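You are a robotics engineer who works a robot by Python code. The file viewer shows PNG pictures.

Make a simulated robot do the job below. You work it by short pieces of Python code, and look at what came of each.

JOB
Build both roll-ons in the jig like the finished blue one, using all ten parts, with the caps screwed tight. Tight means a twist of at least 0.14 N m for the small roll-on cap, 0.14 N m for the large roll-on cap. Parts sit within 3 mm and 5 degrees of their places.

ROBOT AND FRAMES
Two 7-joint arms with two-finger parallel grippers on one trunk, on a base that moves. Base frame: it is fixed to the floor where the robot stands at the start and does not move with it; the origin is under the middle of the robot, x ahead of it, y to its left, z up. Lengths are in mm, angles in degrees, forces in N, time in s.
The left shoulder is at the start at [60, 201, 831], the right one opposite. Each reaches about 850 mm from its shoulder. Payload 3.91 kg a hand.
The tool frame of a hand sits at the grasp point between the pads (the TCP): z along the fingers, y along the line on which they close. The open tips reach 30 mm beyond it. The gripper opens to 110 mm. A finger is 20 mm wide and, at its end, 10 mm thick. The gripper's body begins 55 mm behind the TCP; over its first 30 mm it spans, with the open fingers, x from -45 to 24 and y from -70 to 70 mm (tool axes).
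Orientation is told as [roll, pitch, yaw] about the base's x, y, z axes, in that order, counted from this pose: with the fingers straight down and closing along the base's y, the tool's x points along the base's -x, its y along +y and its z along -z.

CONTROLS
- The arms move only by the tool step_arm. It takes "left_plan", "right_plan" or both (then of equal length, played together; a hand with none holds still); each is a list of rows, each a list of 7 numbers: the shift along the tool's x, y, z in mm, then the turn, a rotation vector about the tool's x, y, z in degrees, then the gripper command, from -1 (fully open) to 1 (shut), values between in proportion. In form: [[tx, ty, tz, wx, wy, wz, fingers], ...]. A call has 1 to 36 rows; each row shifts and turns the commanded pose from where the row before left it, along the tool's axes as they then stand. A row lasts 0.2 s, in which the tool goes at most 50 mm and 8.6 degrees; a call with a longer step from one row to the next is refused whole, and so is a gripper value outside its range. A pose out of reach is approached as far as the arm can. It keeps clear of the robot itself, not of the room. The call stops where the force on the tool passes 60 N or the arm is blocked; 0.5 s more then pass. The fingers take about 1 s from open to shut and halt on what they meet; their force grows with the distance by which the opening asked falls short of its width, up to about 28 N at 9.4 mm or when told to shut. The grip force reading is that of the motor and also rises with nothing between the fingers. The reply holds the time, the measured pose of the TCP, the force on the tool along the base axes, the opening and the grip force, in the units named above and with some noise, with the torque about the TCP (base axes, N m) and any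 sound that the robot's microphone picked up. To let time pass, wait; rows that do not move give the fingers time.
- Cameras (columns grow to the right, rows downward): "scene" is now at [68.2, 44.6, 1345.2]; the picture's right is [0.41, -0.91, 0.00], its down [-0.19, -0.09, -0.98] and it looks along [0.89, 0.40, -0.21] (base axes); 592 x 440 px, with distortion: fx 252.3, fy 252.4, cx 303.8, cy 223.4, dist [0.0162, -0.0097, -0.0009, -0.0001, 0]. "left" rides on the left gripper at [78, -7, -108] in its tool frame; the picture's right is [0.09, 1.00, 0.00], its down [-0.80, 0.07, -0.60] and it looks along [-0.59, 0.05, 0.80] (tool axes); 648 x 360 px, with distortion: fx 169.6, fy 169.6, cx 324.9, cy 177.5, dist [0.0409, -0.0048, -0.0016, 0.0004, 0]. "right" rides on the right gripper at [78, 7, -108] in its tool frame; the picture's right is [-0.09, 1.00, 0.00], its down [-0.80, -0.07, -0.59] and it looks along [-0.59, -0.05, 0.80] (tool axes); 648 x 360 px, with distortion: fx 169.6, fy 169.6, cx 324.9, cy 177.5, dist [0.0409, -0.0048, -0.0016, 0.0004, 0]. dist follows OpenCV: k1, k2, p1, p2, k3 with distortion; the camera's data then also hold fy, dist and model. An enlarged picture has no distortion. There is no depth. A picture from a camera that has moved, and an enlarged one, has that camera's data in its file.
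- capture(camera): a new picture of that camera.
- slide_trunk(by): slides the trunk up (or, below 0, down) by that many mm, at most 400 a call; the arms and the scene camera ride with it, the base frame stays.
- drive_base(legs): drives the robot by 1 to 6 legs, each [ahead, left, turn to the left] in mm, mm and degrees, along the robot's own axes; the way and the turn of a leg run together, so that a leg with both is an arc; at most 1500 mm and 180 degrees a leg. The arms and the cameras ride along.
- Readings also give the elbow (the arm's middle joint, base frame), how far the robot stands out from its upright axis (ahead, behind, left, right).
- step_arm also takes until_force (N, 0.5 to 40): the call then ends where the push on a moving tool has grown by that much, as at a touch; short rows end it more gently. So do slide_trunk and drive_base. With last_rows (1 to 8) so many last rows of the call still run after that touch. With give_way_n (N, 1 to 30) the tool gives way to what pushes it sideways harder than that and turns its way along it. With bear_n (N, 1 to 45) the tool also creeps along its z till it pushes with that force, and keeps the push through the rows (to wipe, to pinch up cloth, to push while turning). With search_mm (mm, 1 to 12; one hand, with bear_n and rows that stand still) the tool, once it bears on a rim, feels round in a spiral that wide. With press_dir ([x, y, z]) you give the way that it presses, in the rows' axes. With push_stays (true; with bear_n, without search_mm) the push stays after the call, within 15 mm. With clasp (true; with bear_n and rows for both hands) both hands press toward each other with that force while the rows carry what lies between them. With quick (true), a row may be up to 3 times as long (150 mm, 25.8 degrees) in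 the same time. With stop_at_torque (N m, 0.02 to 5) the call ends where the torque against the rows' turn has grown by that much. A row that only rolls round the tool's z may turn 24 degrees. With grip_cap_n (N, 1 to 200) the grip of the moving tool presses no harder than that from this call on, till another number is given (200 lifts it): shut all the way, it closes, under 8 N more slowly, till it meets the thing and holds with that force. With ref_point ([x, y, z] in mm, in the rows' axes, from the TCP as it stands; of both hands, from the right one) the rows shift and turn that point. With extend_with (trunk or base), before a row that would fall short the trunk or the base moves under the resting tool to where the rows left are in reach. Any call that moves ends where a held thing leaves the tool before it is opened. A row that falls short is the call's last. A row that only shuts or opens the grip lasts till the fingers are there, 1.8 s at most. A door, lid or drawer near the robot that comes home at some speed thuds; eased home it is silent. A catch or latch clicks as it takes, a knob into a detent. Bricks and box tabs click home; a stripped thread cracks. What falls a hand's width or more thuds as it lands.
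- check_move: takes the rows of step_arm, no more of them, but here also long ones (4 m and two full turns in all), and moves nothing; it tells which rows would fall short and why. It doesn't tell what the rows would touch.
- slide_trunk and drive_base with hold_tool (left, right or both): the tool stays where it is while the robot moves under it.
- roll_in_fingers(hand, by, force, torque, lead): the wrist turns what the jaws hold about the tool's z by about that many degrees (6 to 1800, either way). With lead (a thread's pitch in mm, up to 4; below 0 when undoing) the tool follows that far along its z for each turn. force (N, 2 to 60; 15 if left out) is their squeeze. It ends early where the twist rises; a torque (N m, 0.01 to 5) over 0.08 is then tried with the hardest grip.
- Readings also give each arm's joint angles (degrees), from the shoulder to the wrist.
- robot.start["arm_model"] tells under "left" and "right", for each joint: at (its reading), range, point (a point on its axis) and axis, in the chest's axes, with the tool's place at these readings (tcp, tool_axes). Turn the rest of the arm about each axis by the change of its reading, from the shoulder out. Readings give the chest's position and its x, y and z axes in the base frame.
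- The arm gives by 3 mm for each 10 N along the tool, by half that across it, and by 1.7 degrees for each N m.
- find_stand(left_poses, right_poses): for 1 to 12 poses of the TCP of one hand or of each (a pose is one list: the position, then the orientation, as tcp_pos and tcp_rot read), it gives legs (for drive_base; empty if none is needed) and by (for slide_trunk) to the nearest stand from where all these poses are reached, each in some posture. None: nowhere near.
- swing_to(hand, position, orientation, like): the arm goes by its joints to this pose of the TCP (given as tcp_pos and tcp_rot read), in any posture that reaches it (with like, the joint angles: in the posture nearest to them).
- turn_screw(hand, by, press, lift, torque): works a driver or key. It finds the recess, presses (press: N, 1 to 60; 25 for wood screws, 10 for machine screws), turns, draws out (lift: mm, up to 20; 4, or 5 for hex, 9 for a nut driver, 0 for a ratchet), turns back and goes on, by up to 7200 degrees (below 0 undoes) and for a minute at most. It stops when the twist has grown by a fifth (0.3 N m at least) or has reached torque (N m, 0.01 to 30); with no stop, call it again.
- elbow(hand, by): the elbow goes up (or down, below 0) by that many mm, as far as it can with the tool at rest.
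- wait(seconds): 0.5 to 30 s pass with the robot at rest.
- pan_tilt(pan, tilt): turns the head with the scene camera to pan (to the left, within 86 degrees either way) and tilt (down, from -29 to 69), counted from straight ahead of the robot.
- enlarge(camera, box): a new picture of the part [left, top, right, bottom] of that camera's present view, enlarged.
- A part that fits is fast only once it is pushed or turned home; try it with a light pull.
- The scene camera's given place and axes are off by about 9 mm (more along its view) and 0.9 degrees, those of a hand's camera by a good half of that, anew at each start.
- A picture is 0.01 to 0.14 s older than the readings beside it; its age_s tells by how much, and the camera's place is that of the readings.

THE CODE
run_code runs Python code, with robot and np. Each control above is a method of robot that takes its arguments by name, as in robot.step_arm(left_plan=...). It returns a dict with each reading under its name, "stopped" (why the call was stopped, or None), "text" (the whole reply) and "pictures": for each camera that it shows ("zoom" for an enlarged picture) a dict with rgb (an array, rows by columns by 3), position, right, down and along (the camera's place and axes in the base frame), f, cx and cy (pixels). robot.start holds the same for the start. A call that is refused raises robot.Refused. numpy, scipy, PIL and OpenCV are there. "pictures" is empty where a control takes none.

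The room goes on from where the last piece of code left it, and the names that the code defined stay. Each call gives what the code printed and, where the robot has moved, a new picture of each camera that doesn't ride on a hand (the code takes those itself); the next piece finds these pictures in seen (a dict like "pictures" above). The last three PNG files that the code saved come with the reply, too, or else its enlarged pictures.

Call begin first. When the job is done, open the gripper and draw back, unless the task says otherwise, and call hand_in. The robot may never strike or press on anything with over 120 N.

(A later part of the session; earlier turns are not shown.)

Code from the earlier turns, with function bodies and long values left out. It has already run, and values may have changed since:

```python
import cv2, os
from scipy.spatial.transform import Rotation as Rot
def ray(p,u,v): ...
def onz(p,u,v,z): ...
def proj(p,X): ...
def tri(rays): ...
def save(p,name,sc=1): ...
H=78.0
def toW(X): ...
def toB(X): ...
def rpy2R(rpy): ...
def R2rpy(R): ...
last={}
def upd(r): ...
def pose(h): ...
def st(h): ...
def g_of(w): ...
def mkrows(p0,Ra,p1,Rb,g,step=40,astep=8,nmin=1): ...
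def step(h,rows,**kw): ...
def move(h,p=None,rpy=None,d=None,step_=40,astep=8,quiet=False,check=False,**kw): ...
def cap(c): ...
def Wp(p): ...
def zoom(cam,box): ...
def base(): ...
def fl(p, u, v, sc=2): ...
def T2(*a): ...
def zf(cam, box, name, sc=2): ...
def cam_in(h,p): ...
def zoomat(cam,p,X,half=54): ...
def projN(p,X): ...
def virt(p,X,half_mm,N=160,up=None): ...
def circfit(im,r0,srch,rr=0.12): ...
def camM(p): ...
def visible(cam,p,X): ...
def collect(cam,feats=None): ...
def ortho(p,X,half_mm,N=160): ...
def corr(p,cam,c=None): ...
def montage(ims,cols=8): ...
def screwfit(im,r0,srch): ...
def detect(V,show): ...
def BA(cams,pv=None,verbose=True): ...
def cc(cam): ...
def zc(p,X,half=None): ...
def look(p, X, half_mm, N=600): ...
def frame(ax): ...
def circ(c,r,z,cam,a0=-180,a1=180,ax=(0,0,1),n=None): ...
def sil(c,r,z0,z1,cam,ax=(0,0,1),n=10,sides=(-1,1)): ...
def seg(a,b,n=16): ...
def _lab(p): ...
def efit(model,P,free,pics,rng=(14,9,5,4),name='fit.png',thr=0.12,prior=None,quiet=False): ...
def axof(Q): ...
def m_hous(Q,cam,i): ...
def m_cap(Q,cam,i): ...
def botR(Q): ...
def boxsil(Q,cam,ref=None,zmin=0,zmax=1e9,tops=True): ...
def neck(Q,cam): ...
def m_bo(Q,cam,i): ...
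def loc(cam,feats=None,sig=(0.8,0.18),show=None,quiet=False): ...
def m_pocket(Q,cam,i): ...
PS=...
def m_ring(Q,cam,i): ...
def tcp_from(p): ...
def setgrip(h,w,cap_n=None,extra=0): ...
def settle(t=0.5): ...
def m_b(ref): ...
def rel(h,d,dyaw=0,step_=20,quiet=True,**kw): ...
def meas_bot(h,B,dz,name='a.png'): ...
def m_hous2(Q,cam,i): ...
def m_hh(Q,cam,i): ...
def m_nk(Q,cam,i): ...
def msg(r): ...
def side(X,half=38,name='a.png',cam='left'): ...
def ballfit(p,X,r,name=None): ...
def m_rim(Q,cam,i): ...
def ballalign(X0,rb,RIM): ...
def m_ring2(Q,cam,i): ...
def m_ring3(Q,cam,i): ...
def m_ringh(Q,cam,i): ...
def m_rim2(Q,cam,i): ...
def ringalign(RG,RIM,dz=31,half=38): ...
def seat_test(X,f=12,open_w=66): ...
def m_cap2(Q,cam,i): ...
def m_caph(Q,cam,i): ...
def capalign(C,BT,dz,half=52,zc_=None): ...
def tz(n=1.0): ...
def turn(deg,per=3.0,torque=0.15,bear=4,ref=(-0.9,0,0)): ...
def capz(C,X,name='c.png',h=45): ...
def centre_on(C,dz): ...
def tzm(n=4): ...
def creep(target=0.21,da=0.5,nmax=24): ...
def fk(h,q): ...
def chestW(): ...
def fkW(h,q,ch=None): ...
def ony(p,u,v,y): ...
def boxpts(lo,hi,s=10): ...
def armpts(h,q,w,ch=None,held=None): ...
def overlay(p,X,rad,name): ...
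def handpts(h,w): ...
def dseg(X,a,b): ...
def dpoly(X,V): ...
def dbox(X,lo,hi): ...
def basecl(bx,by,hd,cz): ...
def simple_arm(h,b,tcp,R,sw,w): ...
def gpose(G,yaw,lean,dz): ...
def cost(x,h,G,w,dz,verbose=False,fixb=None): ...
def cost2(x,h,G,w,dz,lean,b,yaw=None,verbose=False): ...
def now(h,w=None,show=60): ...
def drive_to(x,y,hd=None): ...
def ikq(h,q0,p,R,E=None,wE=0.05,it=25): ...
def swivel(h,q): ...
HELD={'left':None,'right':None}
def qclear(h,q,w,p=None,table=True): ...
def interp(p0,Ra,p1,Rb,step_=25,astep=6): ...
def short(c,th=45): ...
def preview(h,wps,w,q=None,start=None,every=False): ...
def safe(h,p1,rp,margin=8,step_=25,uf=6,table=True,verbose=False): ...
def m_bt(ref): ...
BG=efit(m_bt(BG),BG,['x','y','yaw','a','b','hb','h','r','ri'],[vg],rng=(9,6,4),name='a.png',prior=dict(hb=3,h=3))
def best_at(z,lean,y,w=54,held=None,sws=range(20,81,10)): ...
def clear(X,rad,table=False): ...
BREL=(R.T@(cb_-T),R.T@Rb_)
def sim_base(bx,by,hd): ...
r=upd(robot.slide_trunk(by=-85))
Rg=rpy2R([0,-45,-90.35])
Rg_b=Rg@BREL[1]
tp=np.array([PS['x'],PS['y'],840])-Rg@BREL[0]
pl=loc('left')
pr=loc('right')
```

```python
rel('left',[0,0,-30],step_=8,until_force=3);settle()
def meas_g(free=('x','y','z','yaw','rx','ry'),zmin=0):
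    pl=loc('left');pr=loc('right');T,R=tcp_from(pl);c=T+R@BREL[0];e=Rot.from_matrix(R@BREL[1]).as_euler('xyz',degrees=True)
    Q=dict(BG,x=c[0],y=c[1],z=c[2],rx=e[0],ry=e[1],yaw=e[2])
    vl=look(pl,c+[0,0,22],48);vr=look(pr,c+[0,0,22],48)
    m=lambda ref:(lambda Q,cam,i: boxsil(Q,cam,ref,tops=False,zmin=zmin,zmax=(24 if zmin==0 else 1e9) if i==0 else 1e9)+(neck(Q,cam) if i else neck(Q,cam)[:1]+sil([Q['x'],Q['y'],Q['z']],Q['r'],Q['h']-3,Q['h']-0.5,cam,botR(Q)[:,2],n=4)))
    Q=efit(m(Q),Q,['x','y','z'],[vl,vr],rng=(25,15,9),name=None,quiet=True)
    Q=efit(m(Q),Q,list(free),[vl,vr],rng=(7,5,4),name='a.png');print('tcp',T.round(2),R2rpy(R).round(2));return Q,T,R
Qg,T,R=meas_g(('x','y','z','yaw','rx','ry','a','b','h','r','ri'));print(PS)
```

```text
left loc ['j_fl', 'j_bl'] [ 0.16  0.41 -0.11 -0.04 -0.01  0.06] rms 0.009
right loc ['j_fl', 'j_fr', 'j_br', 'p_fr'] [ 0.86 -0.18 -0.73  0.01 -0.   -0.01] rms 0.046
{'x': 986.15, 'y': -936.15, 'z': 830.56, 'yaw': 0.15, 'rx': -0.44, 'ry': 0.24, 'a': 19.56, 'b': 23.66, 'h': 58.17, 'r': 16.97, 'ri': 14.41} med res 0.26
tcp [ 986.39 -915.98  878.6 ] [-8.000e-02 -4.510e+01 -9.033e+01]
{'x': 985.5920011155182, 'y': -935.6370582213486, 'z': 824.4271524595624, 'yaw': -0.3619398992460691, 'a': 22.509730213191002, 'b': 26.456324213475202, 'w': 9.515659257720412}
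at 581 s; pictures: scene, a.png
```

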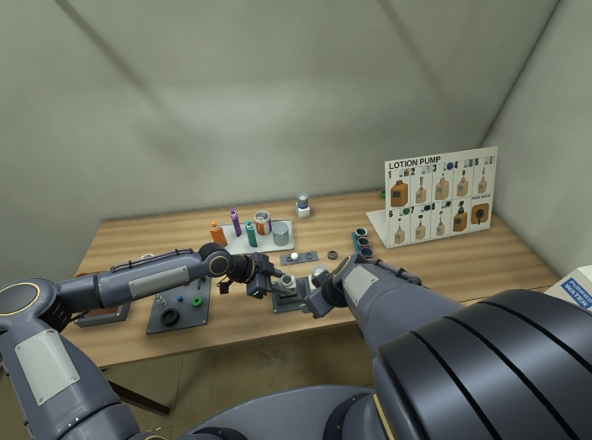

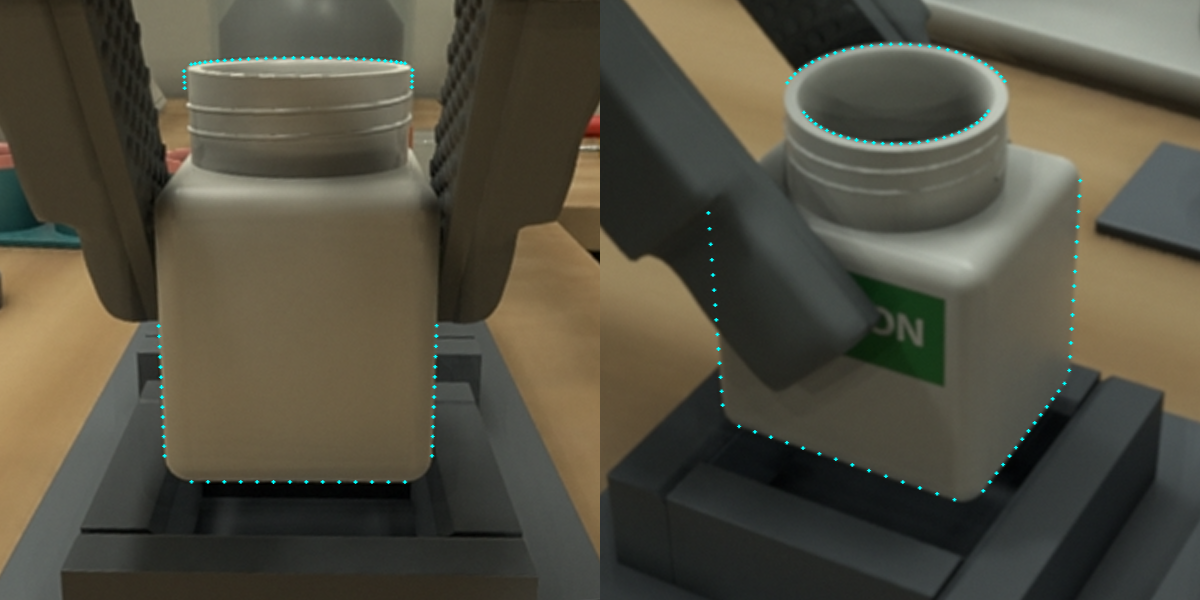

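```python
BG.update({k:Qg[k] for k in('a','b','h','ri')},r=16.7)
BREL=(R.T@(np.array([Qg['x'],Qg['y'],Qg['z']])-T),R.T@botR(Qg))
rel('left',[PS['x']-Qg['x'],PS['y']-Qg['y'],-2],dyaw=-0.4);settle()
r=rel('left',[0,0,-28],step_=1.5,until_force=4,quiet=False);msg(r)
Qg,T,R=meas_g(('x','y','z'),zmin=24)
```

```text
STOPPED stopped in row 19 (left hand): the force on the tool changed by as much as was asked; the commanded pose now lies on the row's line, as far along as the tool got
left W pos [ 985.3 -914.8  854.1] rpy [ -0.2 -45.1 -90.6] F [ 0.7  0.7 -0.3] M [ 0.02 -0.01  0.02] w 39.2 gf 14.1 J [34.5, 73.7, 59.7, 106.9, -63.1, 35.5, -37.9] t 586.2 stop stopped in row 19 (left hand): the force on the tool changed by as much as was asked; the commanded pose now lies on the row's line, as far along as the tool got
MSG: ["stopped in row 19 (left hand): the force on the tool changed by as much as was asked; the commanded pose now lies on the row's line, as far along as the tool got"]
left loc ['j_fl', 'j_bl'] [ 1.02 -0.45  0.07  0.05  0.09  0.09] rms 0.01
right loc ['j_fl', 'j_fr', 'j_br', 'p_fr'] [ 0.82 -0.12 -0.75  0.02 -0.01  0.  ] rms 0.041
{'x': 985.15, 'y': -934.99, 'z': 805.97} med res 0.26
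tcp [ 985.51 -914.7   853.99] [-6.000e-02 -4.512e+01 -9.070e+01]
at 586 s; pictures: scene, a.png
```

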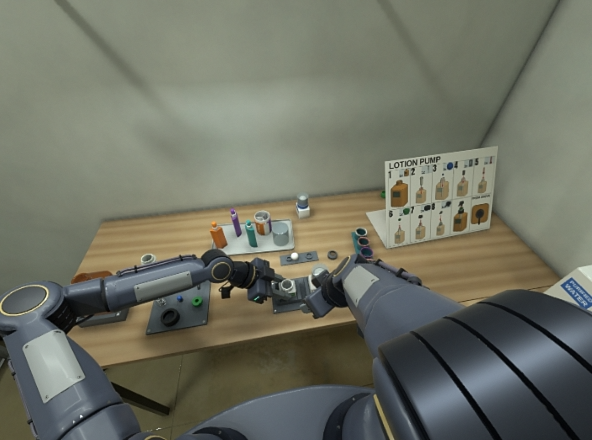

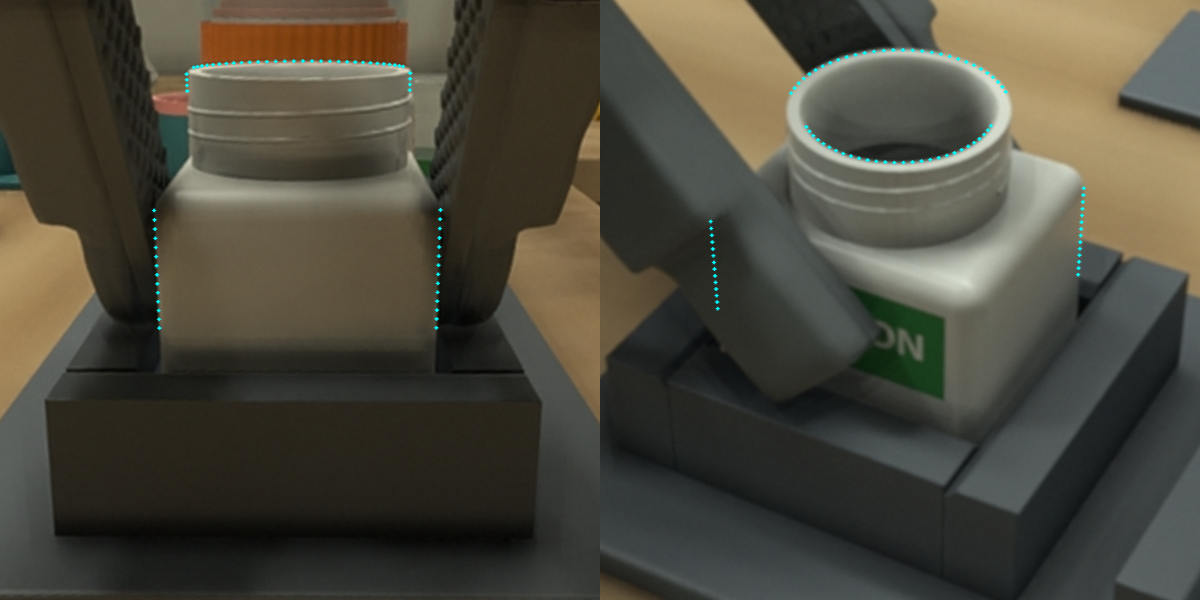

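```python
setgrip('left',62);HELD['left']=None
p0,R=pose('left');move('left',p0+[0,30,50],R,step_=12,quiet=True)
move('left',[985,-800,1000],[0,-45,-90])
def basecl(bx,by,hd,cz):
    R=Rot.from_euler('z',hd,degrees=True).as_matrix()[:2,:2];b=np.array([bx,by])
    col=np.array([[-110,88],[-110,-88],[-235,88],[-235,-88],[-287,50],[-287,-50]])@R.T+b
    c1=min((869-col[:,0]).min(),(col[:,1]+1277).min())
    pl=np.array([[-137,230],[128,238],[165,125],[180,0],[165,-125],[128,-238],[-137,-230]],float)@R.T+b
    c2=min(-cv2.pointPolygonTest(pl.astype(np.float32),(985.,y),True)-36 for y in(-1030.,-935.))
    hp=np.array([[*(R@[20,0]+b),cz+470]]);c3=min(dbox(hp,[1112,-1282,1400],[1175,-250,1700])[0],dbox(hp,[-100,-1580,1400],[830,-1514,1700])[0])-120
    return c1,c2,c3
for b in[(660,-1130,-70,1135),(700,-1200,-70,1135),(700,-1100,-45,1135),(640,-1050,-70,1135)]:
    print(b,np.round(basecl(*b)))
    for lean in(20,30,35,40,45):
        best=min(((cost2([y,s],'left',[1373,-1416,818],44,26,lean,b),y,s) for y in range(-75,-20,5) for s in range(10,91,10)))
        cost2(best[1:],'left',[1373,-1416,818],44,26,lean,b,None,True)
```

```text
left W pos [ 983.4 -913.9  854.4] rpy [ -0.1 -45.2 -90.6] F [-2.1  0.7  2.7] M [-0.02 -0.02 -0.03] w 62.1 gf 0.0 J [34.5, 73.8, 59.7, 107.0, -63.1, 35.4, -37.9] t 586.9 stop None
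left W pos [ 984.6 -798.3 1001.5] rpy [  0.5 -45.3 -90.6] F [-0.3  0.3  0.3] M [ 0.01 -0.02  0.  ] w 62.2 gf 0.1 J [53.4, 59.0, 84.1, 107.3, -42.3, 58.1, -49.0] t 590.2 stop None
(660, -1130, -70, 1135) [164.  69. 245.]
20 [-50  90] {'card': 6, 'sup1': 37, 'wall': 6} j6 62 L 522 E [ 1200. -1072.  1082.]
30 [-55  90] {'card': 17, 'sup1': 18, 'wall': 11} j6 51 L 497 E [ 1191. -1037.  1073.]
35 [-55  80] {'card': 18, 'sup1': 13, 'wall': 15, 'cups': 43} j6 39 L 486 E [ 1194. -1029.  1103.]
40 [-60  50] {'card': 25, 'sup1': 15, 'wall': 14, 'cups': 34} j6 11 L 483 E [ 1198. -1069.  1193.]
45 [-60  50] {'card': 34, 'sup1': 12, 'wall': 14, 'cups': 30} j6 6 L 476 E [ 1198. -1059.  1187.]
(700, -1200, -70, 1135) [124.  58. 175.]
20 [-45  40] {'card': 11, 'sup1': 33, 'wall': 10} j6 27 L 455 E [ 1224. -1159.  1254.]
30 [-50  90] {'card': 12, 'sup1': 16, 'wall': 15} j6 53 L 431 E [ 1204. -1035.  1071.]
35 [-55  80] {'card': 18, 'sup1': 13, 'wall': 15, 'cups': 43} j6 39 L 426 E [ 1205. -1026.  1106.]
40 [-60  60] {'card': 26, 'sup1': 15, 'wall': 14, 'cups': 34} j6 17 L 426 E [ 1214. -1046.  1174.]
45 [-60  50] {'card': 34, 'sup1': 12, 'wall': 14, 'cups': 30} j6 8 L 421 E [ 1217. -1063.  1199.]
(700, -1100, -45, 1135) [185.  -9. 278.]
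20 [-50  90] {'card': 9, 'sup1': 37, 'wall': 6} j6 62 L 573 E [ 1211. -1068.  1082.]
30 [-50  90] {'card': 13, 'sup1': 16, 'wall': 15} j6 53 L 542 E [ 1215. -1032.  1073.]
35 [-55  70] {'card': 18, 'sup1': 13, 'wall': 15, 'cups': 43} j6 35 L 531 E [ 1220. -1031.  1129.]
40 [-60  50] {'card': 27, 'sup1': 15, 'wall': 14, 'cups': 34} j6 16 L 524 E [ 1215. -1050.  1180.]
45 [-60  50] {'card': 35, 'sup1': 12, 'wall': 14, 'cups': 30} j6 11 L 515 E [ 1217. -1041.  1175.]
(640, -1050, -70, 1135) [184.  58. 325.]
20 [-55  90] {'card': 5, 'sup1': 35, 'wall': 2} j6 61 L 581 E [ 1180. -1081.  1083.]
30 [-55  90] {'card': 15, 'sup1': 18, 'wall': 11} j6 50 L 552 E [ 1181. -1041.  1073.]
35 [-55  80] {'card': 17, 'sup1': 13, 'wall': 15, 'cups': 43} j6 39 L 539 E [ 1185. -1031.  1098.]
40 [-60  70] {'card': 25, 'sup1': 15, 'wall': 14, 'cups': 34} j6 27 L 534 E [ 1187. -1025.  1122.]
45 [-60  50] {'card': 29, 'sup1': 12, 'wall': 14, 'cups': 30} j6 8 L 525 E [ 1185. -1051.  1171.]
at 590 s; pictures: scene
```

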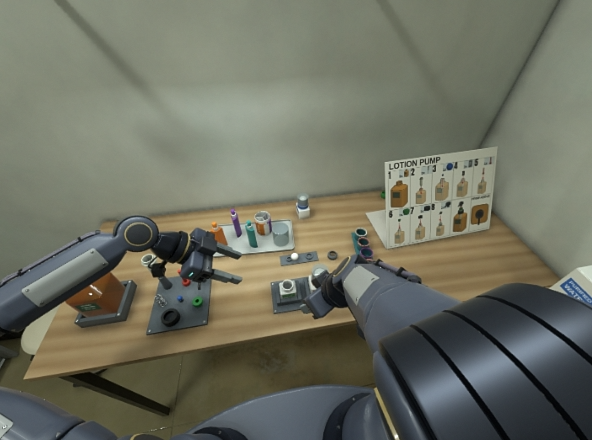

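```python
move('right',[870,-1080,1030],[0,-10,10],quiet=True)
move('left',[1000,-700,1060],[0,-40,-20],quiet=True)
r=upd(robot.slide_trunk(by=1135-last['chest position'][2]));base()
move('right',[850,-1250,1060],[0,0,-20],quiet=True)
move('right',[650,-1450,1020],[0,0,-75],quiet=True)
move('right',[455,-1452,1000],[0,0,-115]);now('right')
dz=1350-toW(last['right_elbow'])[2]
if dz<-5: upd(robot.elbow(hand='right',by=float(dz)))
st('left');now('left');now('right');print(swivel('left',last['left_joint angles']))
for hd in(-20,-45,-70): sim_base(555,-893,hd)
for a in np.linspace(0.25,1,4): sim_base(555+a*105,-893-a*237,-70)
```

```text
base W [ 555.1 -892.8    0. ] -0.4000000000000057 chest z 1137.1 [488.0, 287.0, 429.0, 287.0]
right W pos [  452.1 -1452.   1004.4] rpy [-1.000e-01  0.000e+00 -1.152e+02] F [-0.2  0.8 -0.6] M [-0.   -0.03  0.  ] w 66.5 gf 0.0 J [61.9, 24.2, -69.4, 105.1, 42.7, 55.8, -33.0] t 601.8 stop None
   right clear {} E [  674. -1315.  1384.]
left W pos [ 998.  -703.2 1143.5] rpy [  0.3 -39.6 -19.5] F [ 0.2 -0.1  0.3] M [ 0.01  0.02 -0.01] w 62.2 gf 0.1 J [77.3, 7.2, 87.3, 122.3, -39.1, 25.2, 12.6] t 602.7 stop None
   left clear {} E [ 621. -538. 1434.]
   right clear {} E [  707. -1335.  1350.]
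32.14021908599602
(555, -893, -20) {'left': ('tray', 196), 'right': ('lampR', 145)} [339. 214. 418.]
(555, -893, -45) {'left': ('lampL', 192), 'right': ('table', 174)} [330. 171. 423.]
(555, -893, -70) {'left': ('lampL', 140), 'right': ('table', 174)} [269. 127. 430.]
(581, -952, -70) {'left': ('lampL', 115), 'right': ('table', 174)} [243. 106. 404.]
(608, -1012, -70) {'left': ('lampL', 90), 'right': ('table', 174)} [216.  76. 364.]
(634, -1071, -70) {'left': ('lampL', 66), 'right': ('lampR', 140)} [190.  71. 304.]
(660, -1130, -70) {'left': ('lampL', 43), 'right': ('lampR', 99)} [164.  69. 245.]
at 603 s; pictures: scene
```

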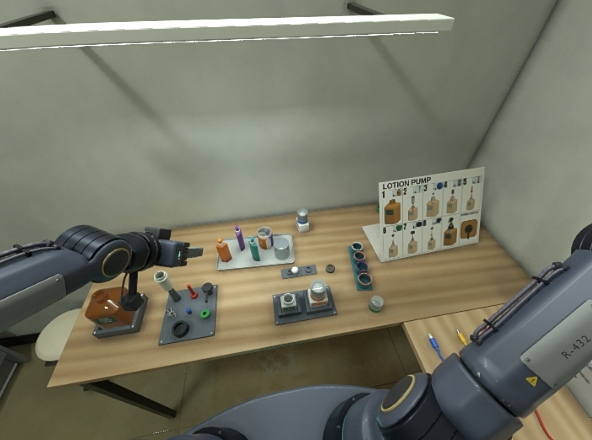

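```python
move('left',[1060,-540,1150],[0,-40,-10],quiet=True);now('left')
dz=1350-toW(last['left_elbow'])[2]
if dz<-5: upd(robot.elbow(hand='left',by=float(dz)))
st('left');now('left');print(swivel('left',last['left_joint angles']))
for a in np.linspace(0.25,1,4): sim_base(555+a*105,-893-a*237,-70)
r=upd(robot.drive_base(legs=[[0,0,-69]]));msg(r);base()
drive_to(660,-1130)
upd(robot.pan_tilt(pan=45,tilt=45));st('left');now('left',show=100);now('right',show=100)
```

```text
left clear {} E [ 631. -467. 1384.]
left W pos [1061.7 -540.7 1149.6] rpy [ -0.1 -40.2 -10.2] F [0.3 0.2 0.3] M [ 0.01  0.02 -0.01] w 62.2 gf 0.0 J [82.5, 30.2, 86.7, 103.2, -55.8, 41.6, 7.6] t 605.2 stop None
   left clear {} E [ 635. -437. 1354.]
57.84593354699158
(581, -952, -70) {'left': ('lampL', 89), 'right': ('table', 174)} [243. 106. 404.]
(608, -1012, -70) {'left': ('lampL', 76), 'right': ('table', 174)} [216.  76. 364.]
(634, -1071, -70) {'left': ('lampL', 67), 'right': ('lampR', 140)} [190.  71. 304.]
(660, -1130, -70) {'left': ('lampL', 64), 'right': ('lampR', 99)} [164.  69. 245.]
base W [ 549.8 -892.8    0. ] -68.9 chest z 1137.2 [544.0, 287.0, 536.0, 609.0]
base W [  658.4 -1128.3     0. ] -69.0 chest z 1136.2 [545.0, 287.0, 536.0, 609.0]
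left W pos [ 1173.5 -1479.7  1150.6] rpy [ -0.2 -40.2 -79.1] F [0.3 0.1 0.4] M [0.   0.03 0.01] w 62.2 gf 0.1 J [82.5, 30.2, 86.7, 103.3, -55.7, 41.6, 7.5] t 612.2 stop None
   left clear {'card': 68, 'lampL': 64} E [ 1117. -1044.  1352.]
   right clear {'lampR': 96} E [  303. -1437.  1350.]
at 612 s; pictures: scene
```

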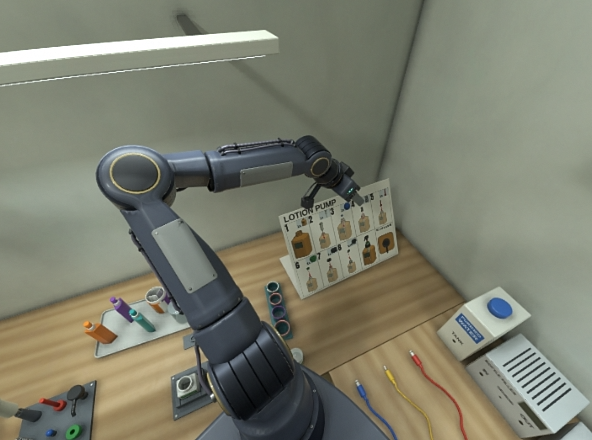

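```python
setgrip('left',46)
Gh=np.array([1373,-1416,818]);tf,Rf=gpose(Gh,-62,40,26);print(tf)
wps=[([1335,-1390,1150],[0,-40,-80]),([1338,-1345,1040],[0,-40,-78]),([1342,-1340,930],[0,-40,-72]),(tf-50*Rf[:,2],[0,-40,-62]),(tf,[0,-40,-62])]
preview('left',wps,46)
for p_,rp in wps[:3]:
    if not safe('left',p_,rp,step_=22,uf=4,margin=10): break
settle();h1=cc('left');save(h1['rgb'][::-1,::-1],'a.png',2)
v=look(h1,[1373,-1416,810],30);save(v,'b.png')
```

```text
left W pos [ 1173.8 -1479.9  1151. ] rpy [ -0.1 -40.  -79.2] F [-0.3  0.5  0.2] M [-0.02  0.01  0.  ] w 46.3 gf 0.1 J [82.3, 30.1, 86.6, 103.0, -55.5, 41.8, 7.3] t 614.4 stop None
[ 1365.1539669  -1401.24375791   837.91715552]
[ 1335. -1390.  1150.] [ -0. -40. -80.] min {'wall': 31} lim 37 sw 76 q [ 92.  46.  92.  80. -50.  59. -25.]
[ 1338. -1345.  1040.] [  0. -40. -78.] min {'card': 21, 'wall': 29} lim 28 sw 74 q [101.  54.  87.  90. -56.  47. -27.]
[ 1342. -1340.   930.] [  0. -40. -72.] min {'card': 18, 'wall': 28} lim 29 sw 69 q [ 98.  61.  73.  93. -68.  31. -19.]
[ 1350. -1373.   876.] [  0. -40. -62.] min {'card': 9, 'sup1': 26, 'wall': 27, 'cups': 44} lim 33 sw 56 q [ 85.  58.  54.  91. -86.  17.  13.]
[ 1365. -1401.   838.] [  0. -40. -62.] min {'table': 9, 'wall': 12, 'card': 12, 'sup1': 17, 'cups': 30} lim 46 sw 59 q [ 79.  65.  52.  82. -87.  17.  11.]
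left W pos [ 1335.2 -1389.2  1148. ] rpy [ -0.1 -40.  -79.6] F [ 0.1  0.  -0.5] M [ 0.01 -0.03 -0.03] w 46.3 gf 0.1 J [92.7, 45.5, 93.0, 80.4, -50.6, 58.5, -24.4] t 626.1 stop None
    {'wall': 31} sw 76 lim [ 36.  72.  54.  72. 113.  56. 148.]
left W pos [ 1338.2 -1346.4  1039.6] rpy [ -0.1 -40.1 -78.1] F [-0.2 -0.1 -0.1] M [ 0.01  0.01 -0.02] w 46.3 gf 0.0 J [100.7, 53.9, 87.5, 90.3, -56.3, 46.9, -27.2] t 633.8 stop None
    {'card': 21, 'wall': 28} sw 74 lim [ 28.  64.  60.  62. 108.  68. 145.]
left W pos [ 1342.8 -1339.5   932.5] rpy [  0.  -39.9 -72.1] F [ 0.6 -0.2 -1. ] M [0.03 0.01 0.  ] w 46.3 gf 0.0 J [98.2, 60.3, 73.4, 93.0, -67.7, 31.5, -19.3] t 640.4 stop None
    {'wall': 27, 'card': 36} sw 69 lim [ 31.  58.  74.  59.  96.  84. 153.]
at 641 s; pictures: scene, a.png, b.png
```

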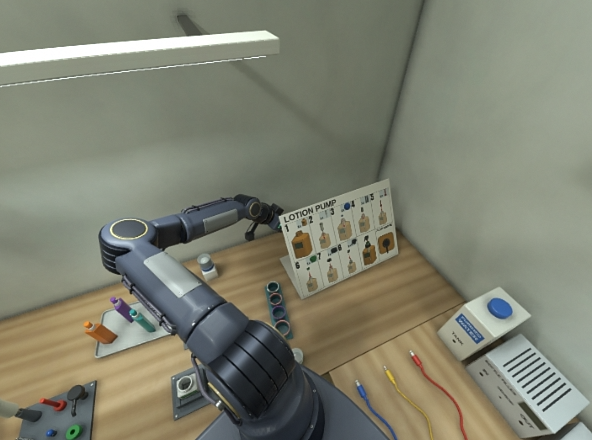

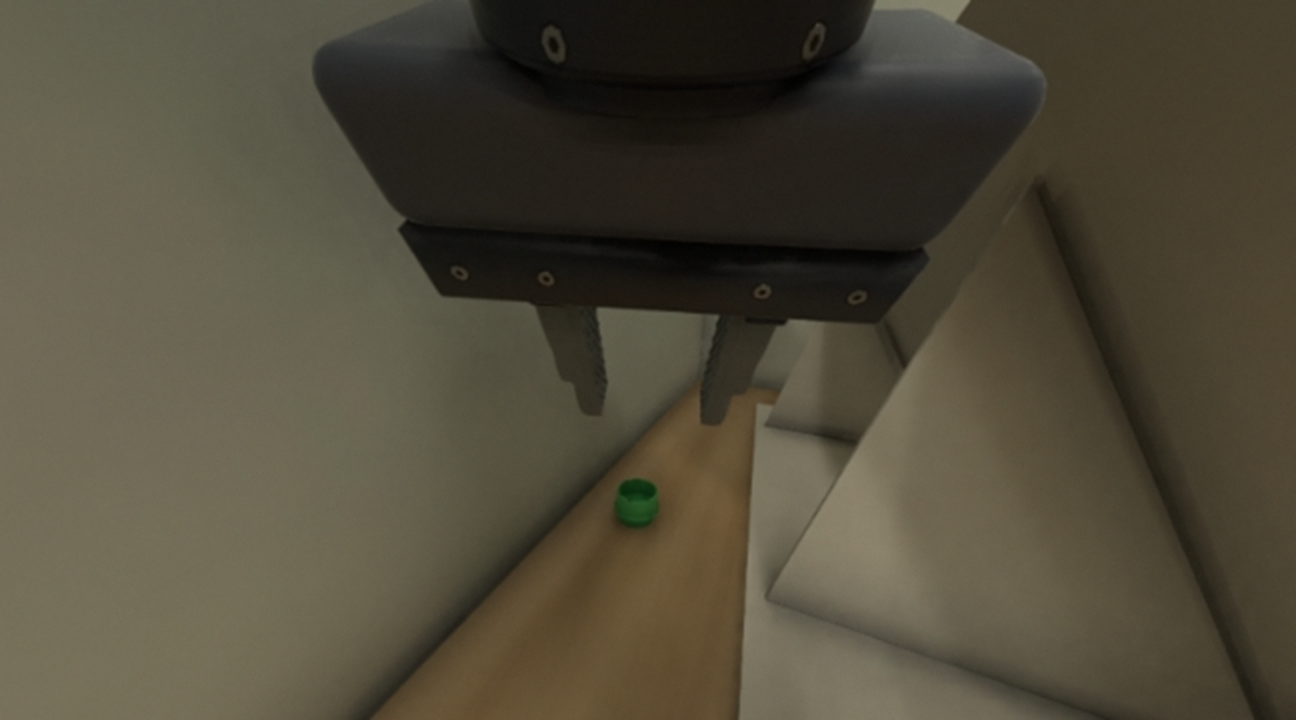

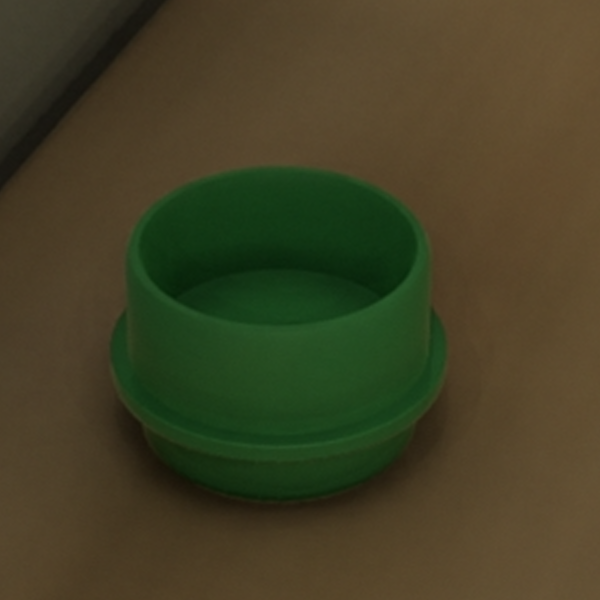

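```python
def m_hg(Q,cam,i):
    c=[Q['x'],Q['y'],Q['z']];ax=axof(Q)
    return [circ(c,Q['r'],Q['h'],cam,100,260,ax),circ(c,Q['ri'],Q['h'],cam,-80,80,ax),circ(c,Q['rf'],Q['zf'],cam,65,115,ax),circ(c,Q['rf'],Q['zf'],cam,-115,-65,ax),circ(c,Q['rp'],0.5,cam,-55,55,ax)]+sil(c,Q['r'],Q['zf']+7,Q['h']-1,cam,ax,n=6)
X=onz(v,278,245,821);print(X)
HG=dict(x=X[0],y=X[1],z=800.3,r=14.6,ri=13.1,h=20.7,rf=16.7,zf=8.5,rp=13.3)
HG=efit(m_hg,HG,['x','y','h'],[v],rng=(25,15,9),name=None)
HG=efit(m_hg,HG,['x','y','h','r','ri','zf','rf'],[v],rng=(9,6,4),name='a.png',prior=dict(r=0.1,rf=0.1))
```

```text
[ 1372.61122413 -1409.04898465   821.        ]
{'x': 1372.48, 'y': -1408.67, 'h': 20.77} med res 0.73
{'x': 1372.46, 'y': -1408.62, 'h': 20.79, 'r': 14.53, 'ri': 13.01, 'zf': 9.22, 'rf': 16.55} med res 0.33
at 641 s; pictures: a.png
```

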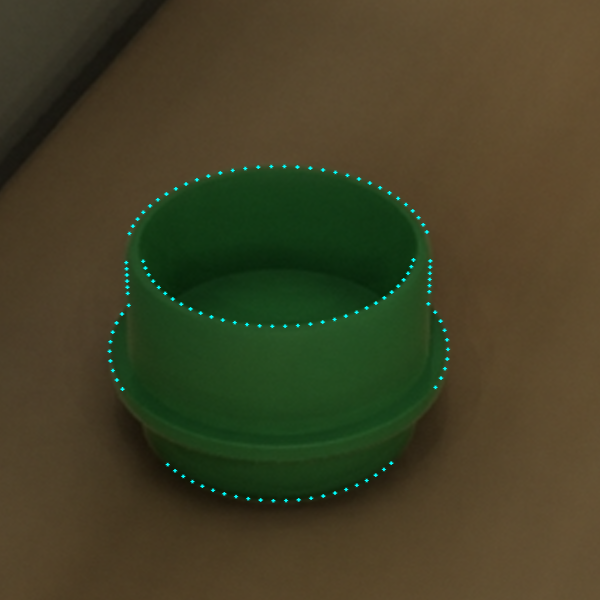

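```python
Rf=rpy2R([0,-40,-64]);tf=np.array([HG['x'],HG['y'],811.5])-Rf@np.array([10,0,30]);pre=tf-30*Rf[:,2]+[0,0,6];print(tf)
preview('left',[(pre,Rf),(tf,Rf)],46)
ok=safe('left',pre,Rf,step_=14,uf=4,margin=8)
settle();h2=cc('left');v=look(h2,[HG['x'],HG['y'],810],30)
HG2=efit(m_hg,HG,['x','y','z'],[v],rng=(25,15,9,5),name='a.png',prior=dict(z=0.3));T,R=tcp_from(h2);print(T.round(1),R2rpy(R).round(1),R.T@(np.array([HG2['x'],HG2['y'],HG2['z']+11.2])-T))
```

```text
[ 1367.36872414 -1398.17012473   840.90920939]
[ 1359. -1381.   870.] [  0. -40. -64.] min {'card': 16, 'wall': 16, 'sup1': 29, 'table': 40, 'cups': 44} lim 33 sw 61 q [ 85.  62.  57.  87. -81.  20.   3.]
[ 1367. -1398.   841.] [  0. -40. -64.] min {'wall': 8, 'table': 11, 'card': 21, 'sup1': 21, 'cups': 35} lim 45 sw 62 q [ 81.  67.  55.  81. -82.  19.   2.]
left W pos [ 1359.4 -1380.8   868.8] rpy [  0.3 -40.  -64.3] F [-0.3 -0.2  0.1] M [ 0.   -0.01 -0.01] w 46.3 gf 0.1 J [85.5, 62.6, 57.9, 87.2, -82.6, 20.3, 3.5] t 646.9 stop None
    {'wall': 16, 'card': 18, 'sup1': 29, 'table': 39, 'cups': 43} sw 62 lim [ 44.  55.  89.  65.  81.  95. 168.]
{'x': 1372.04, 'y': -1409.75, 'z': 800.1} med res 0.59
[ 1357.9 -1381.2   868.1] [  0.1 -39.9 -64.3] [12.01243331  0.2333047  64.06533213]
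at 647 s; pictures: scene, a.png
```

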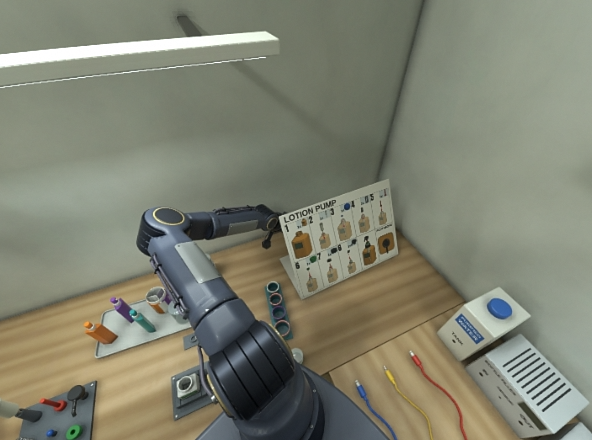

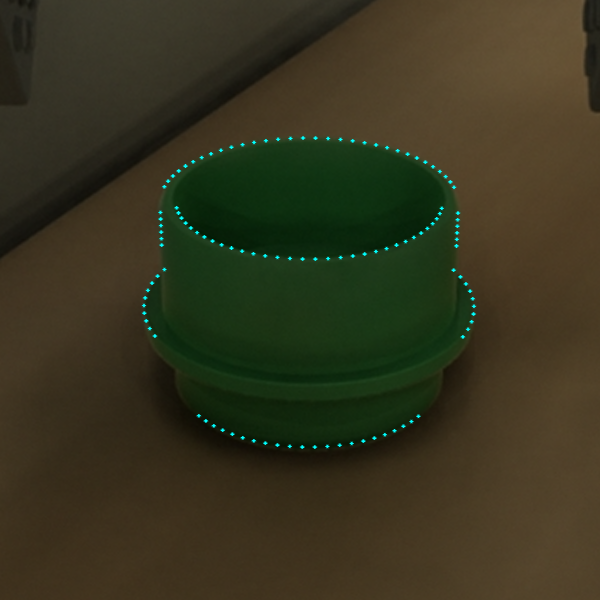

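```python
p0,R=pose('left')
ok=safe('left',p0+R@np.array([2.0,0.2,34.1]),R,step_=9,uf=3,margin=5,table=False)
settle();h3=cc('left');v=look(h3,[HG['x'],HG['y'],812],32)
HG2=efit(m_hg,HG2,['x','y','z'],[v],rng=(25,15,9,5),name='a.png',prior=dict(z=0.3));T,R=tcp_from(h3);e=R.T@(np.array([HG2['x'],HG2['y'],HG2['z']+11.2])-T);print(T.round(1),R2rpy(R).round(1),e)
if ok and np.abs(e-[10,0,30]).max()<2.5:
    r=setgrip('left',0,cap_n=12,extra=2);msg(r)
    h4=cc('left');v=look(h4,[HG['x'],HG['y'],812],32);save(v,'b.png')
```

```text
left W pos [ 1367.2 -1400.7   842.3] rpy [  0.2 -39.8 -64.4] F [ 0.5 -0.1 -0.2] M [-0.02 -0.02 -0.01] w 46.3 gf 0.1 J [81.4, 66.8, 55.7, 81.5, -83.0, 19.7, 2.4] t 651.3 stop None
    {'wall': 8, 'sup1': 21, 'card': 32, 'cups': 37} sw 63 lim [ 48.  51.  91.  70.  81.  95. 170.]
{'x': 1372.19, 'y': -1409.37, 'z': 798.98} med res 0.51
[ 1367.4 -1400.5   840.6] [  0.2 -40.  -64.4] [11.81483739  0.40716149 29.81555891]
left W pos [ 1367.  -1400.2   842.1] rpy [  0.2 -40.2 -64.4] F [-0.1 -0.1  1.9] M [-0.03 -0.07 -0.04] w 29.3 gf 10.2 J [81.5, 66.8, 55.5, 81.6, -83.2, 19.1, 2.6] t 653.8 stop None
at 654 s; pictures: scene, a.png, b.png
```

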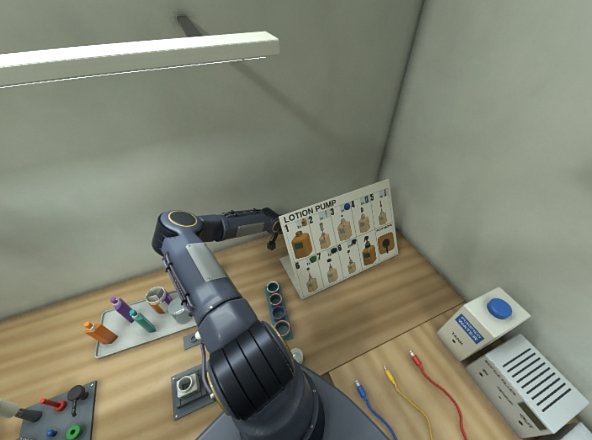

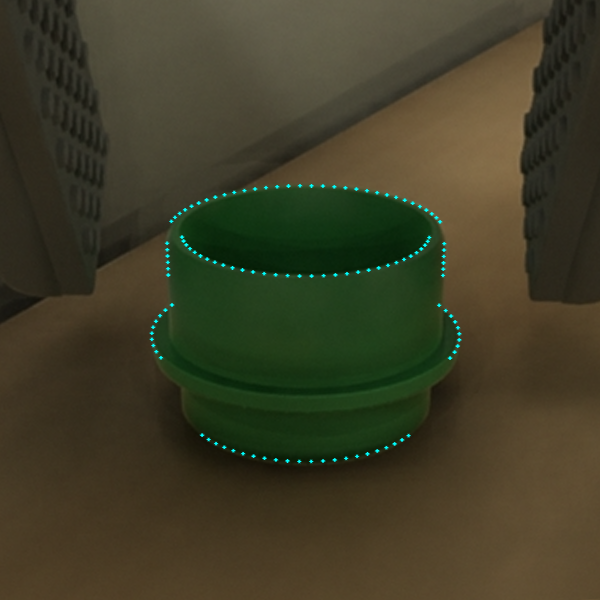

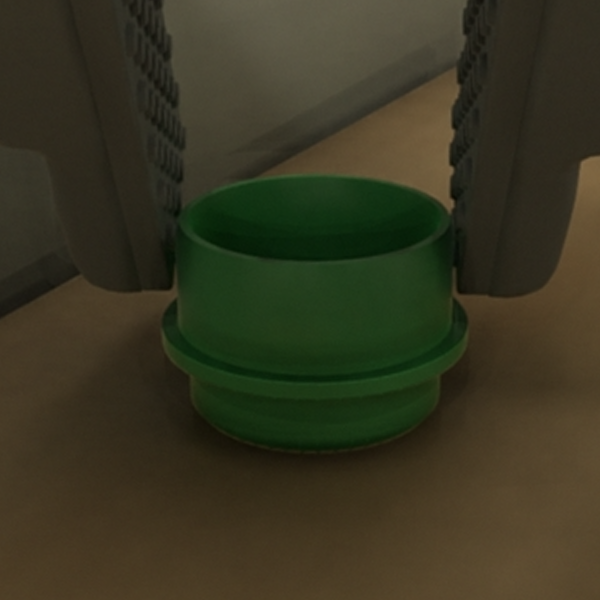

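```python
T,R=tcp_from(h4);HREL=(R.T@(np.array([HG2['x'],HG2['y'],HG2['z']])-T),R.T@np.array([0,0,1.]));print(HREL)
HELD['left']=(boxpts([-17,-17,0],[17,17,21],17)+[HG2['x'],HG2['y'],HG2['z']]-T)@R
ok=safe('left',[1362,-1392,862],Rf,step_=8,uf=4,margin=5,table=False)
h5=cc('left');T,R=tcp_from(h5);v=look(h5,T+R@HREL[0]+[0,0,12],32);save(v,'a.png')
wps=[([1342,-1340,932],[0,-40,-72]),([1335,-1320,1040],[0,-40,-78]),([1300,-1330,1140],[0,-40,-78]),([1200,-1400,1150],[0,-40,-79])]
preview('left',wps,29)
if ok and last['left_grip_width']>27:
  for p_,rp in wps:
    if not safe('left',p_,rp,step_=22,uf=4,margin=8): break
```

```text
(array([19.03120828,  0.79142159, 39.77519666]), array([-0.64788248,  0.0018599 , -0.76173803]))
left W pos [ 1362.4 -1391.2   860.9] rpy [  0.1 -40.2 -64.2] F [0.2 0.4 0.1] M [-0.02 -0.02 -0.01] w 29.3 gf 10.6 J [83.3, 63.5, 56.3, 85.0, -81.9, 19.4, 3.3] t 656.0 stop None
    {'wall': 13, 'card': 20, 'sup1': 24, 'held_wall': 35, 'cups': 39} sw 61 lim [ 46.  54.  91.  67.  82.  96. 169.]
[ 1342. -1340.   932.] [  0. -40. -72.] min {'wall': 15, 'card': 17, 'sup1': 30, 'held_wall': 38, 'table': 43} lim 31 sw 69 q [ 98.  60.  73.  93. -67.  31. -20.]
[ 1335. -1320.  1040.] [  0. -40. -78.] min {'card': 19, 'wall': 29} lim 24 sw 74 q [105.  54.  89.  92. -55.  47. -30.]
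[ 1300. -1330.  1140.] [  0. -40. -78.] min {'card': 24, 'wall': 36, 'held_card': 40} lim 19 sw 72 q [110.  44. 100.  94. -47.  54. -25.]
[ 1200. -1400.  1150.] [ -0. -40. -79.] min {'held_card': 35} lim 19 sw 61 q [107.  32. 101. 108. -48.  43.  -7.]
left W pos [ 1341.2 -1340.    931.9] rpy [ -0.3 -39.7 -71.5] F [-0.5 -0.6 -0.2] M [0.03 0.03 0.01] w 29.3 gf 10.6 J [98.0, 59.6, 72.7, 93.2, -67.0, 31.0, -18.8] t 662.2 stop None
    {'wall': 29, 'card': 35} sw 68 lim [ 31.  58.  74.  59.  97.  84. 153.]
left W pos [ 1336.5 -1321.2  1039.3] rpy [ -0.2 -40.3 -77.9] F [ 0.2  0.1 -0.2] M [-0.    0.01  0.01] w 29.3 gf 11.2 J [105.3, 53.7, 89.0, 92.1, -54.1, 46.8, -30.3] t 669.5 stop None
    {'card': 24, 'wall': 30} sw 74 lim [ 24.  64.  58.  60. 110.  68. 142.]
left W pos [ 1299.3 -1329.4  1140.8] rpy [  0.2 -39.7 -78.1] F [-0.4 -0.2  0.1] M [0.01 0.03 0.  ] w 29.3 gf 10.9 J [110.2, 43.8, 101.2, 94.0, -47.7, 54.1, -24.1] t 675.8 stop None
    {'held_card': 45} sw 73 lim [ 19.  74.  46.  58. 116.  61. 148.]
left W pos [ 1199.1 -1400.5  1148.6] rpy [  0.  -40.  -78.9] F [-0.4  0.6  0.9] M [ 0.02 -0.01 -0.01] w 29.3 gf 11.3 J [106.9, 32.5, 102.4, 107.8, -48.3, 43.1, -6.0] t 683.1 stop None
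    {} sw 61 lim [ 22.  86.  45.  44. 116.  72. 166.]
at 683 s; pictures: scene, a.png
```

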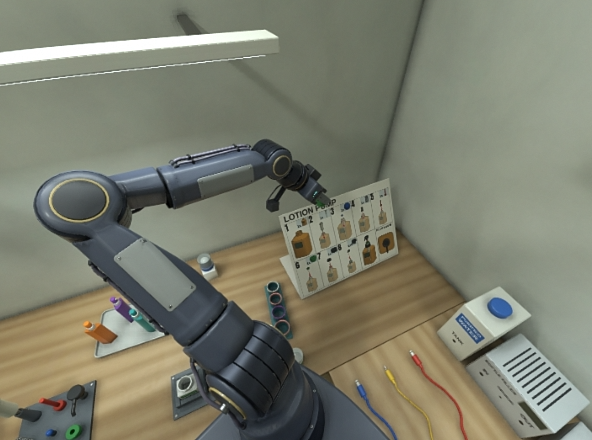

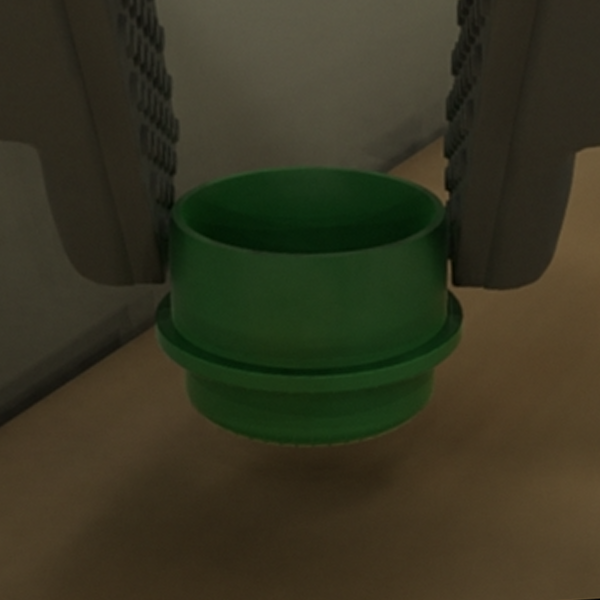

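```python
for p_ in[(630,-1060),(590,-970),(548,-888)]: sim_base(*p_,-69)
for hd in(-45,-20,0): sim_base(548,-888,hd)
drive_to(543,-886)
r=upd(robot.drive_base(legs=[[0,0,float(H-last['robot x, y, heading'][2])]]));msg(r);base()
upd(robot.pan_tilt(pan=-10,tilt=45))
move('right',[650,-1450,1080],[0,0,-75],quiet=True)
move('right',[880,-1220,1150],[0,0,-10],quiet=True)
r=upd(robot.slide_trunk(by=-85));base();st('left');st('right')
Rg=rpy2R([0,-40,-20]);tp=np.array([1030,-795,800.3])-Rg@HREL[0];print(tp)
preview('left',[([1010,-760,1040],Rg),(tp+[0,0,20],Rg)],29)
```

```text
(630, -1060, -69) {'left': ('card', 68), 'right': ('lampR', 143)} [196.  69. 315.]
(590, -970, -69) {'left': ('lampL', 105), 'right': ('table', 174)} [236.  94. 395.]
(548, -888, -69) {'left': ('lampL', 134), 'right': ('table', 174)} [278. 133. 437.]
(548, -888, -45) {'left': ('lampL', 139), 'right': ('table', 174)} [337. 179. 430.]
(548, -888, -20) {'left': ('tray', 168), 'right': ('lampR', 149)} [344. 222. 425.]
(548, -888, 0) {'left': ('lampL', 264), 'right': ('devs', 134)} [301. 225. 424.]
base W [ 543.2 -889.     0. ] -69.1 chest z 1136.4 [477.0, 287.0, 532.0, 609.0]
base W [ 545.5 -888.7    0. ] -0.29999999999999716 chest z 1135.1 [476.0, 287.0, 532.0, 609.0]
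base W [ 545.5 -888.7    0. ] -0.4000000000000057 chest z 1054.0 [477.0, 287.0, 534.0, 386.0]
left W pos [ 994.8 -482.6 1064. ] rpy [  0.2 -40.1 -10.7] F [-0.5  0.1 -0.1] M [-0.01 -0.01 -0.01] w 29.3 gf 10.3 J [106.9, 32.4, 102.1, 108.1, -48.7, 42.6, -5.9] t 697.0 stop None
right W pos [  878.7 -1217.5  1066.4] rpy [ 0.1 -0.2 -9.8] F [ 0.3 -0.3  0. ] M [0.   0.   0.03] w 66.5 gf 0.0 J [-57.7, 55.5, -119.2, 109.8, 39.1, 82.5, -56.4] t 697.0 stop None
[1019.40373833 -791.98548942  843.00259326]
[1010. -760. 1040.] [  0. -40. -20.] min {} lim 23 sw 39 q [ 40.  18.  63. 122. -71.  31.  48.]
[1019. -792.  863.] [  0. -40. -20.] min {'table': 34} lim 25 sw 54 q [  29.   53.   44.  126. -134.   44.   94.]
at 697 s; pictures: scene
```

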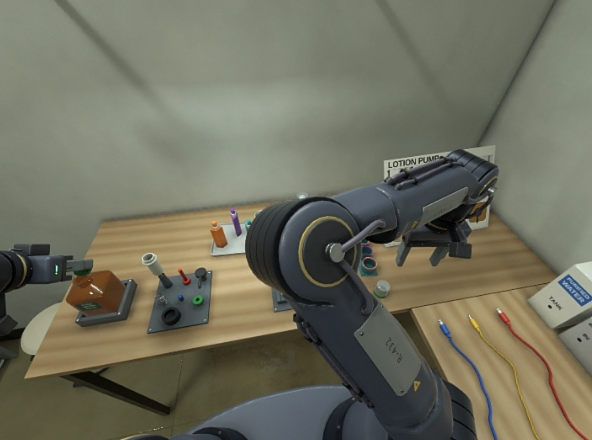

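```python
r=upd(robot.elbow(hand='right',by=150));st('right');print(swivel('right',last['right_joint angles']),toW(last['right_elbow']))
move('left',[1010,-760,1040],Rg,step_=25,astep=6,quiet=True)
move('left',tp+[0,0,25],Rg,step_=20,until_force=4);settle()
pl=loc('left');T,R=tcp_from(pl);c=T+R@HREL[0]
pr=loc('right');vl=look(pl,c+[0,0,11],30);vr=look(pr,c+[0,0,11],40);save(np.hstack([vl['rgb'],vr['rgb']]),'a.png')
r=rel('left',[0,0,-30],step_=1.2,until_force=2.0,quiet=False);msg(r)
pl=cc('left');save(look(pl,[1030,-795,811],30),'b.png')
```

```text
right W pos [  878.7 -1217.9  1066.1] rpy [ 0.2 -0.2 -9.9] F [ 0.6 -0.6  0.5] M [ 0.01 -0.03  0.01] w 66.5 gf 0.0 J [-80.2, 22.9, -108.6, 109.5, 4.6, 68.3, -19.8] t 698.4 stop None
-4.896944529630879 [  627.62895087 -1074.07982479  1386.6       ]
left W pos [1019.5 -790.7  868.9] rpy [  0.2 -39.9 -20.1] F [ 0.   0.  -0.2] M [-0.    0.01  0.04] w 29.3 gf 10.7 J [28.6, 50.9, 44.9, 126.0, -131.1, 43.1, 92.5] t 709.5 stop None
left loc ['j_fl', 'j_bl'] [ 0.    0.62 -0.56 -0.06  0.01 -0.07] rms 0.014
right loc ['j_fl', 'j_fr', 'p_br'] [ 1.52  1.23  0.07  0.07 -0.05 -0.07] rms 0.058
STOPPED stopped in row 24 (left hand): the force on the tool changed by as much as was asked; the commanded pose now lies on the row's line, as far along as the tool got
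left W pos [1018.9 -790.3  842.4] rpy [  0.2 -39.9 -20.1] F [-0.2  0.5 -0.1] M [0.04 0.03 0.01] w 29.3 gf 10.4 J [29.8, 56.1, 43.3, 125.6, -137.3, 45.5, 94.6] t 715.3 stop stopped in row 24 (left hand): the force on the tool changed by as much as was asked; the commanded pose now lies on the row's line, as far along as the tool got
MSG: ["stopped in row 24 (left hand): the force on the tool changed by as much as was asked; the commanded pose now lies on the row's line, as far along as the tool got"]
at 715 s; pictures: scene, a.png, b.png
```

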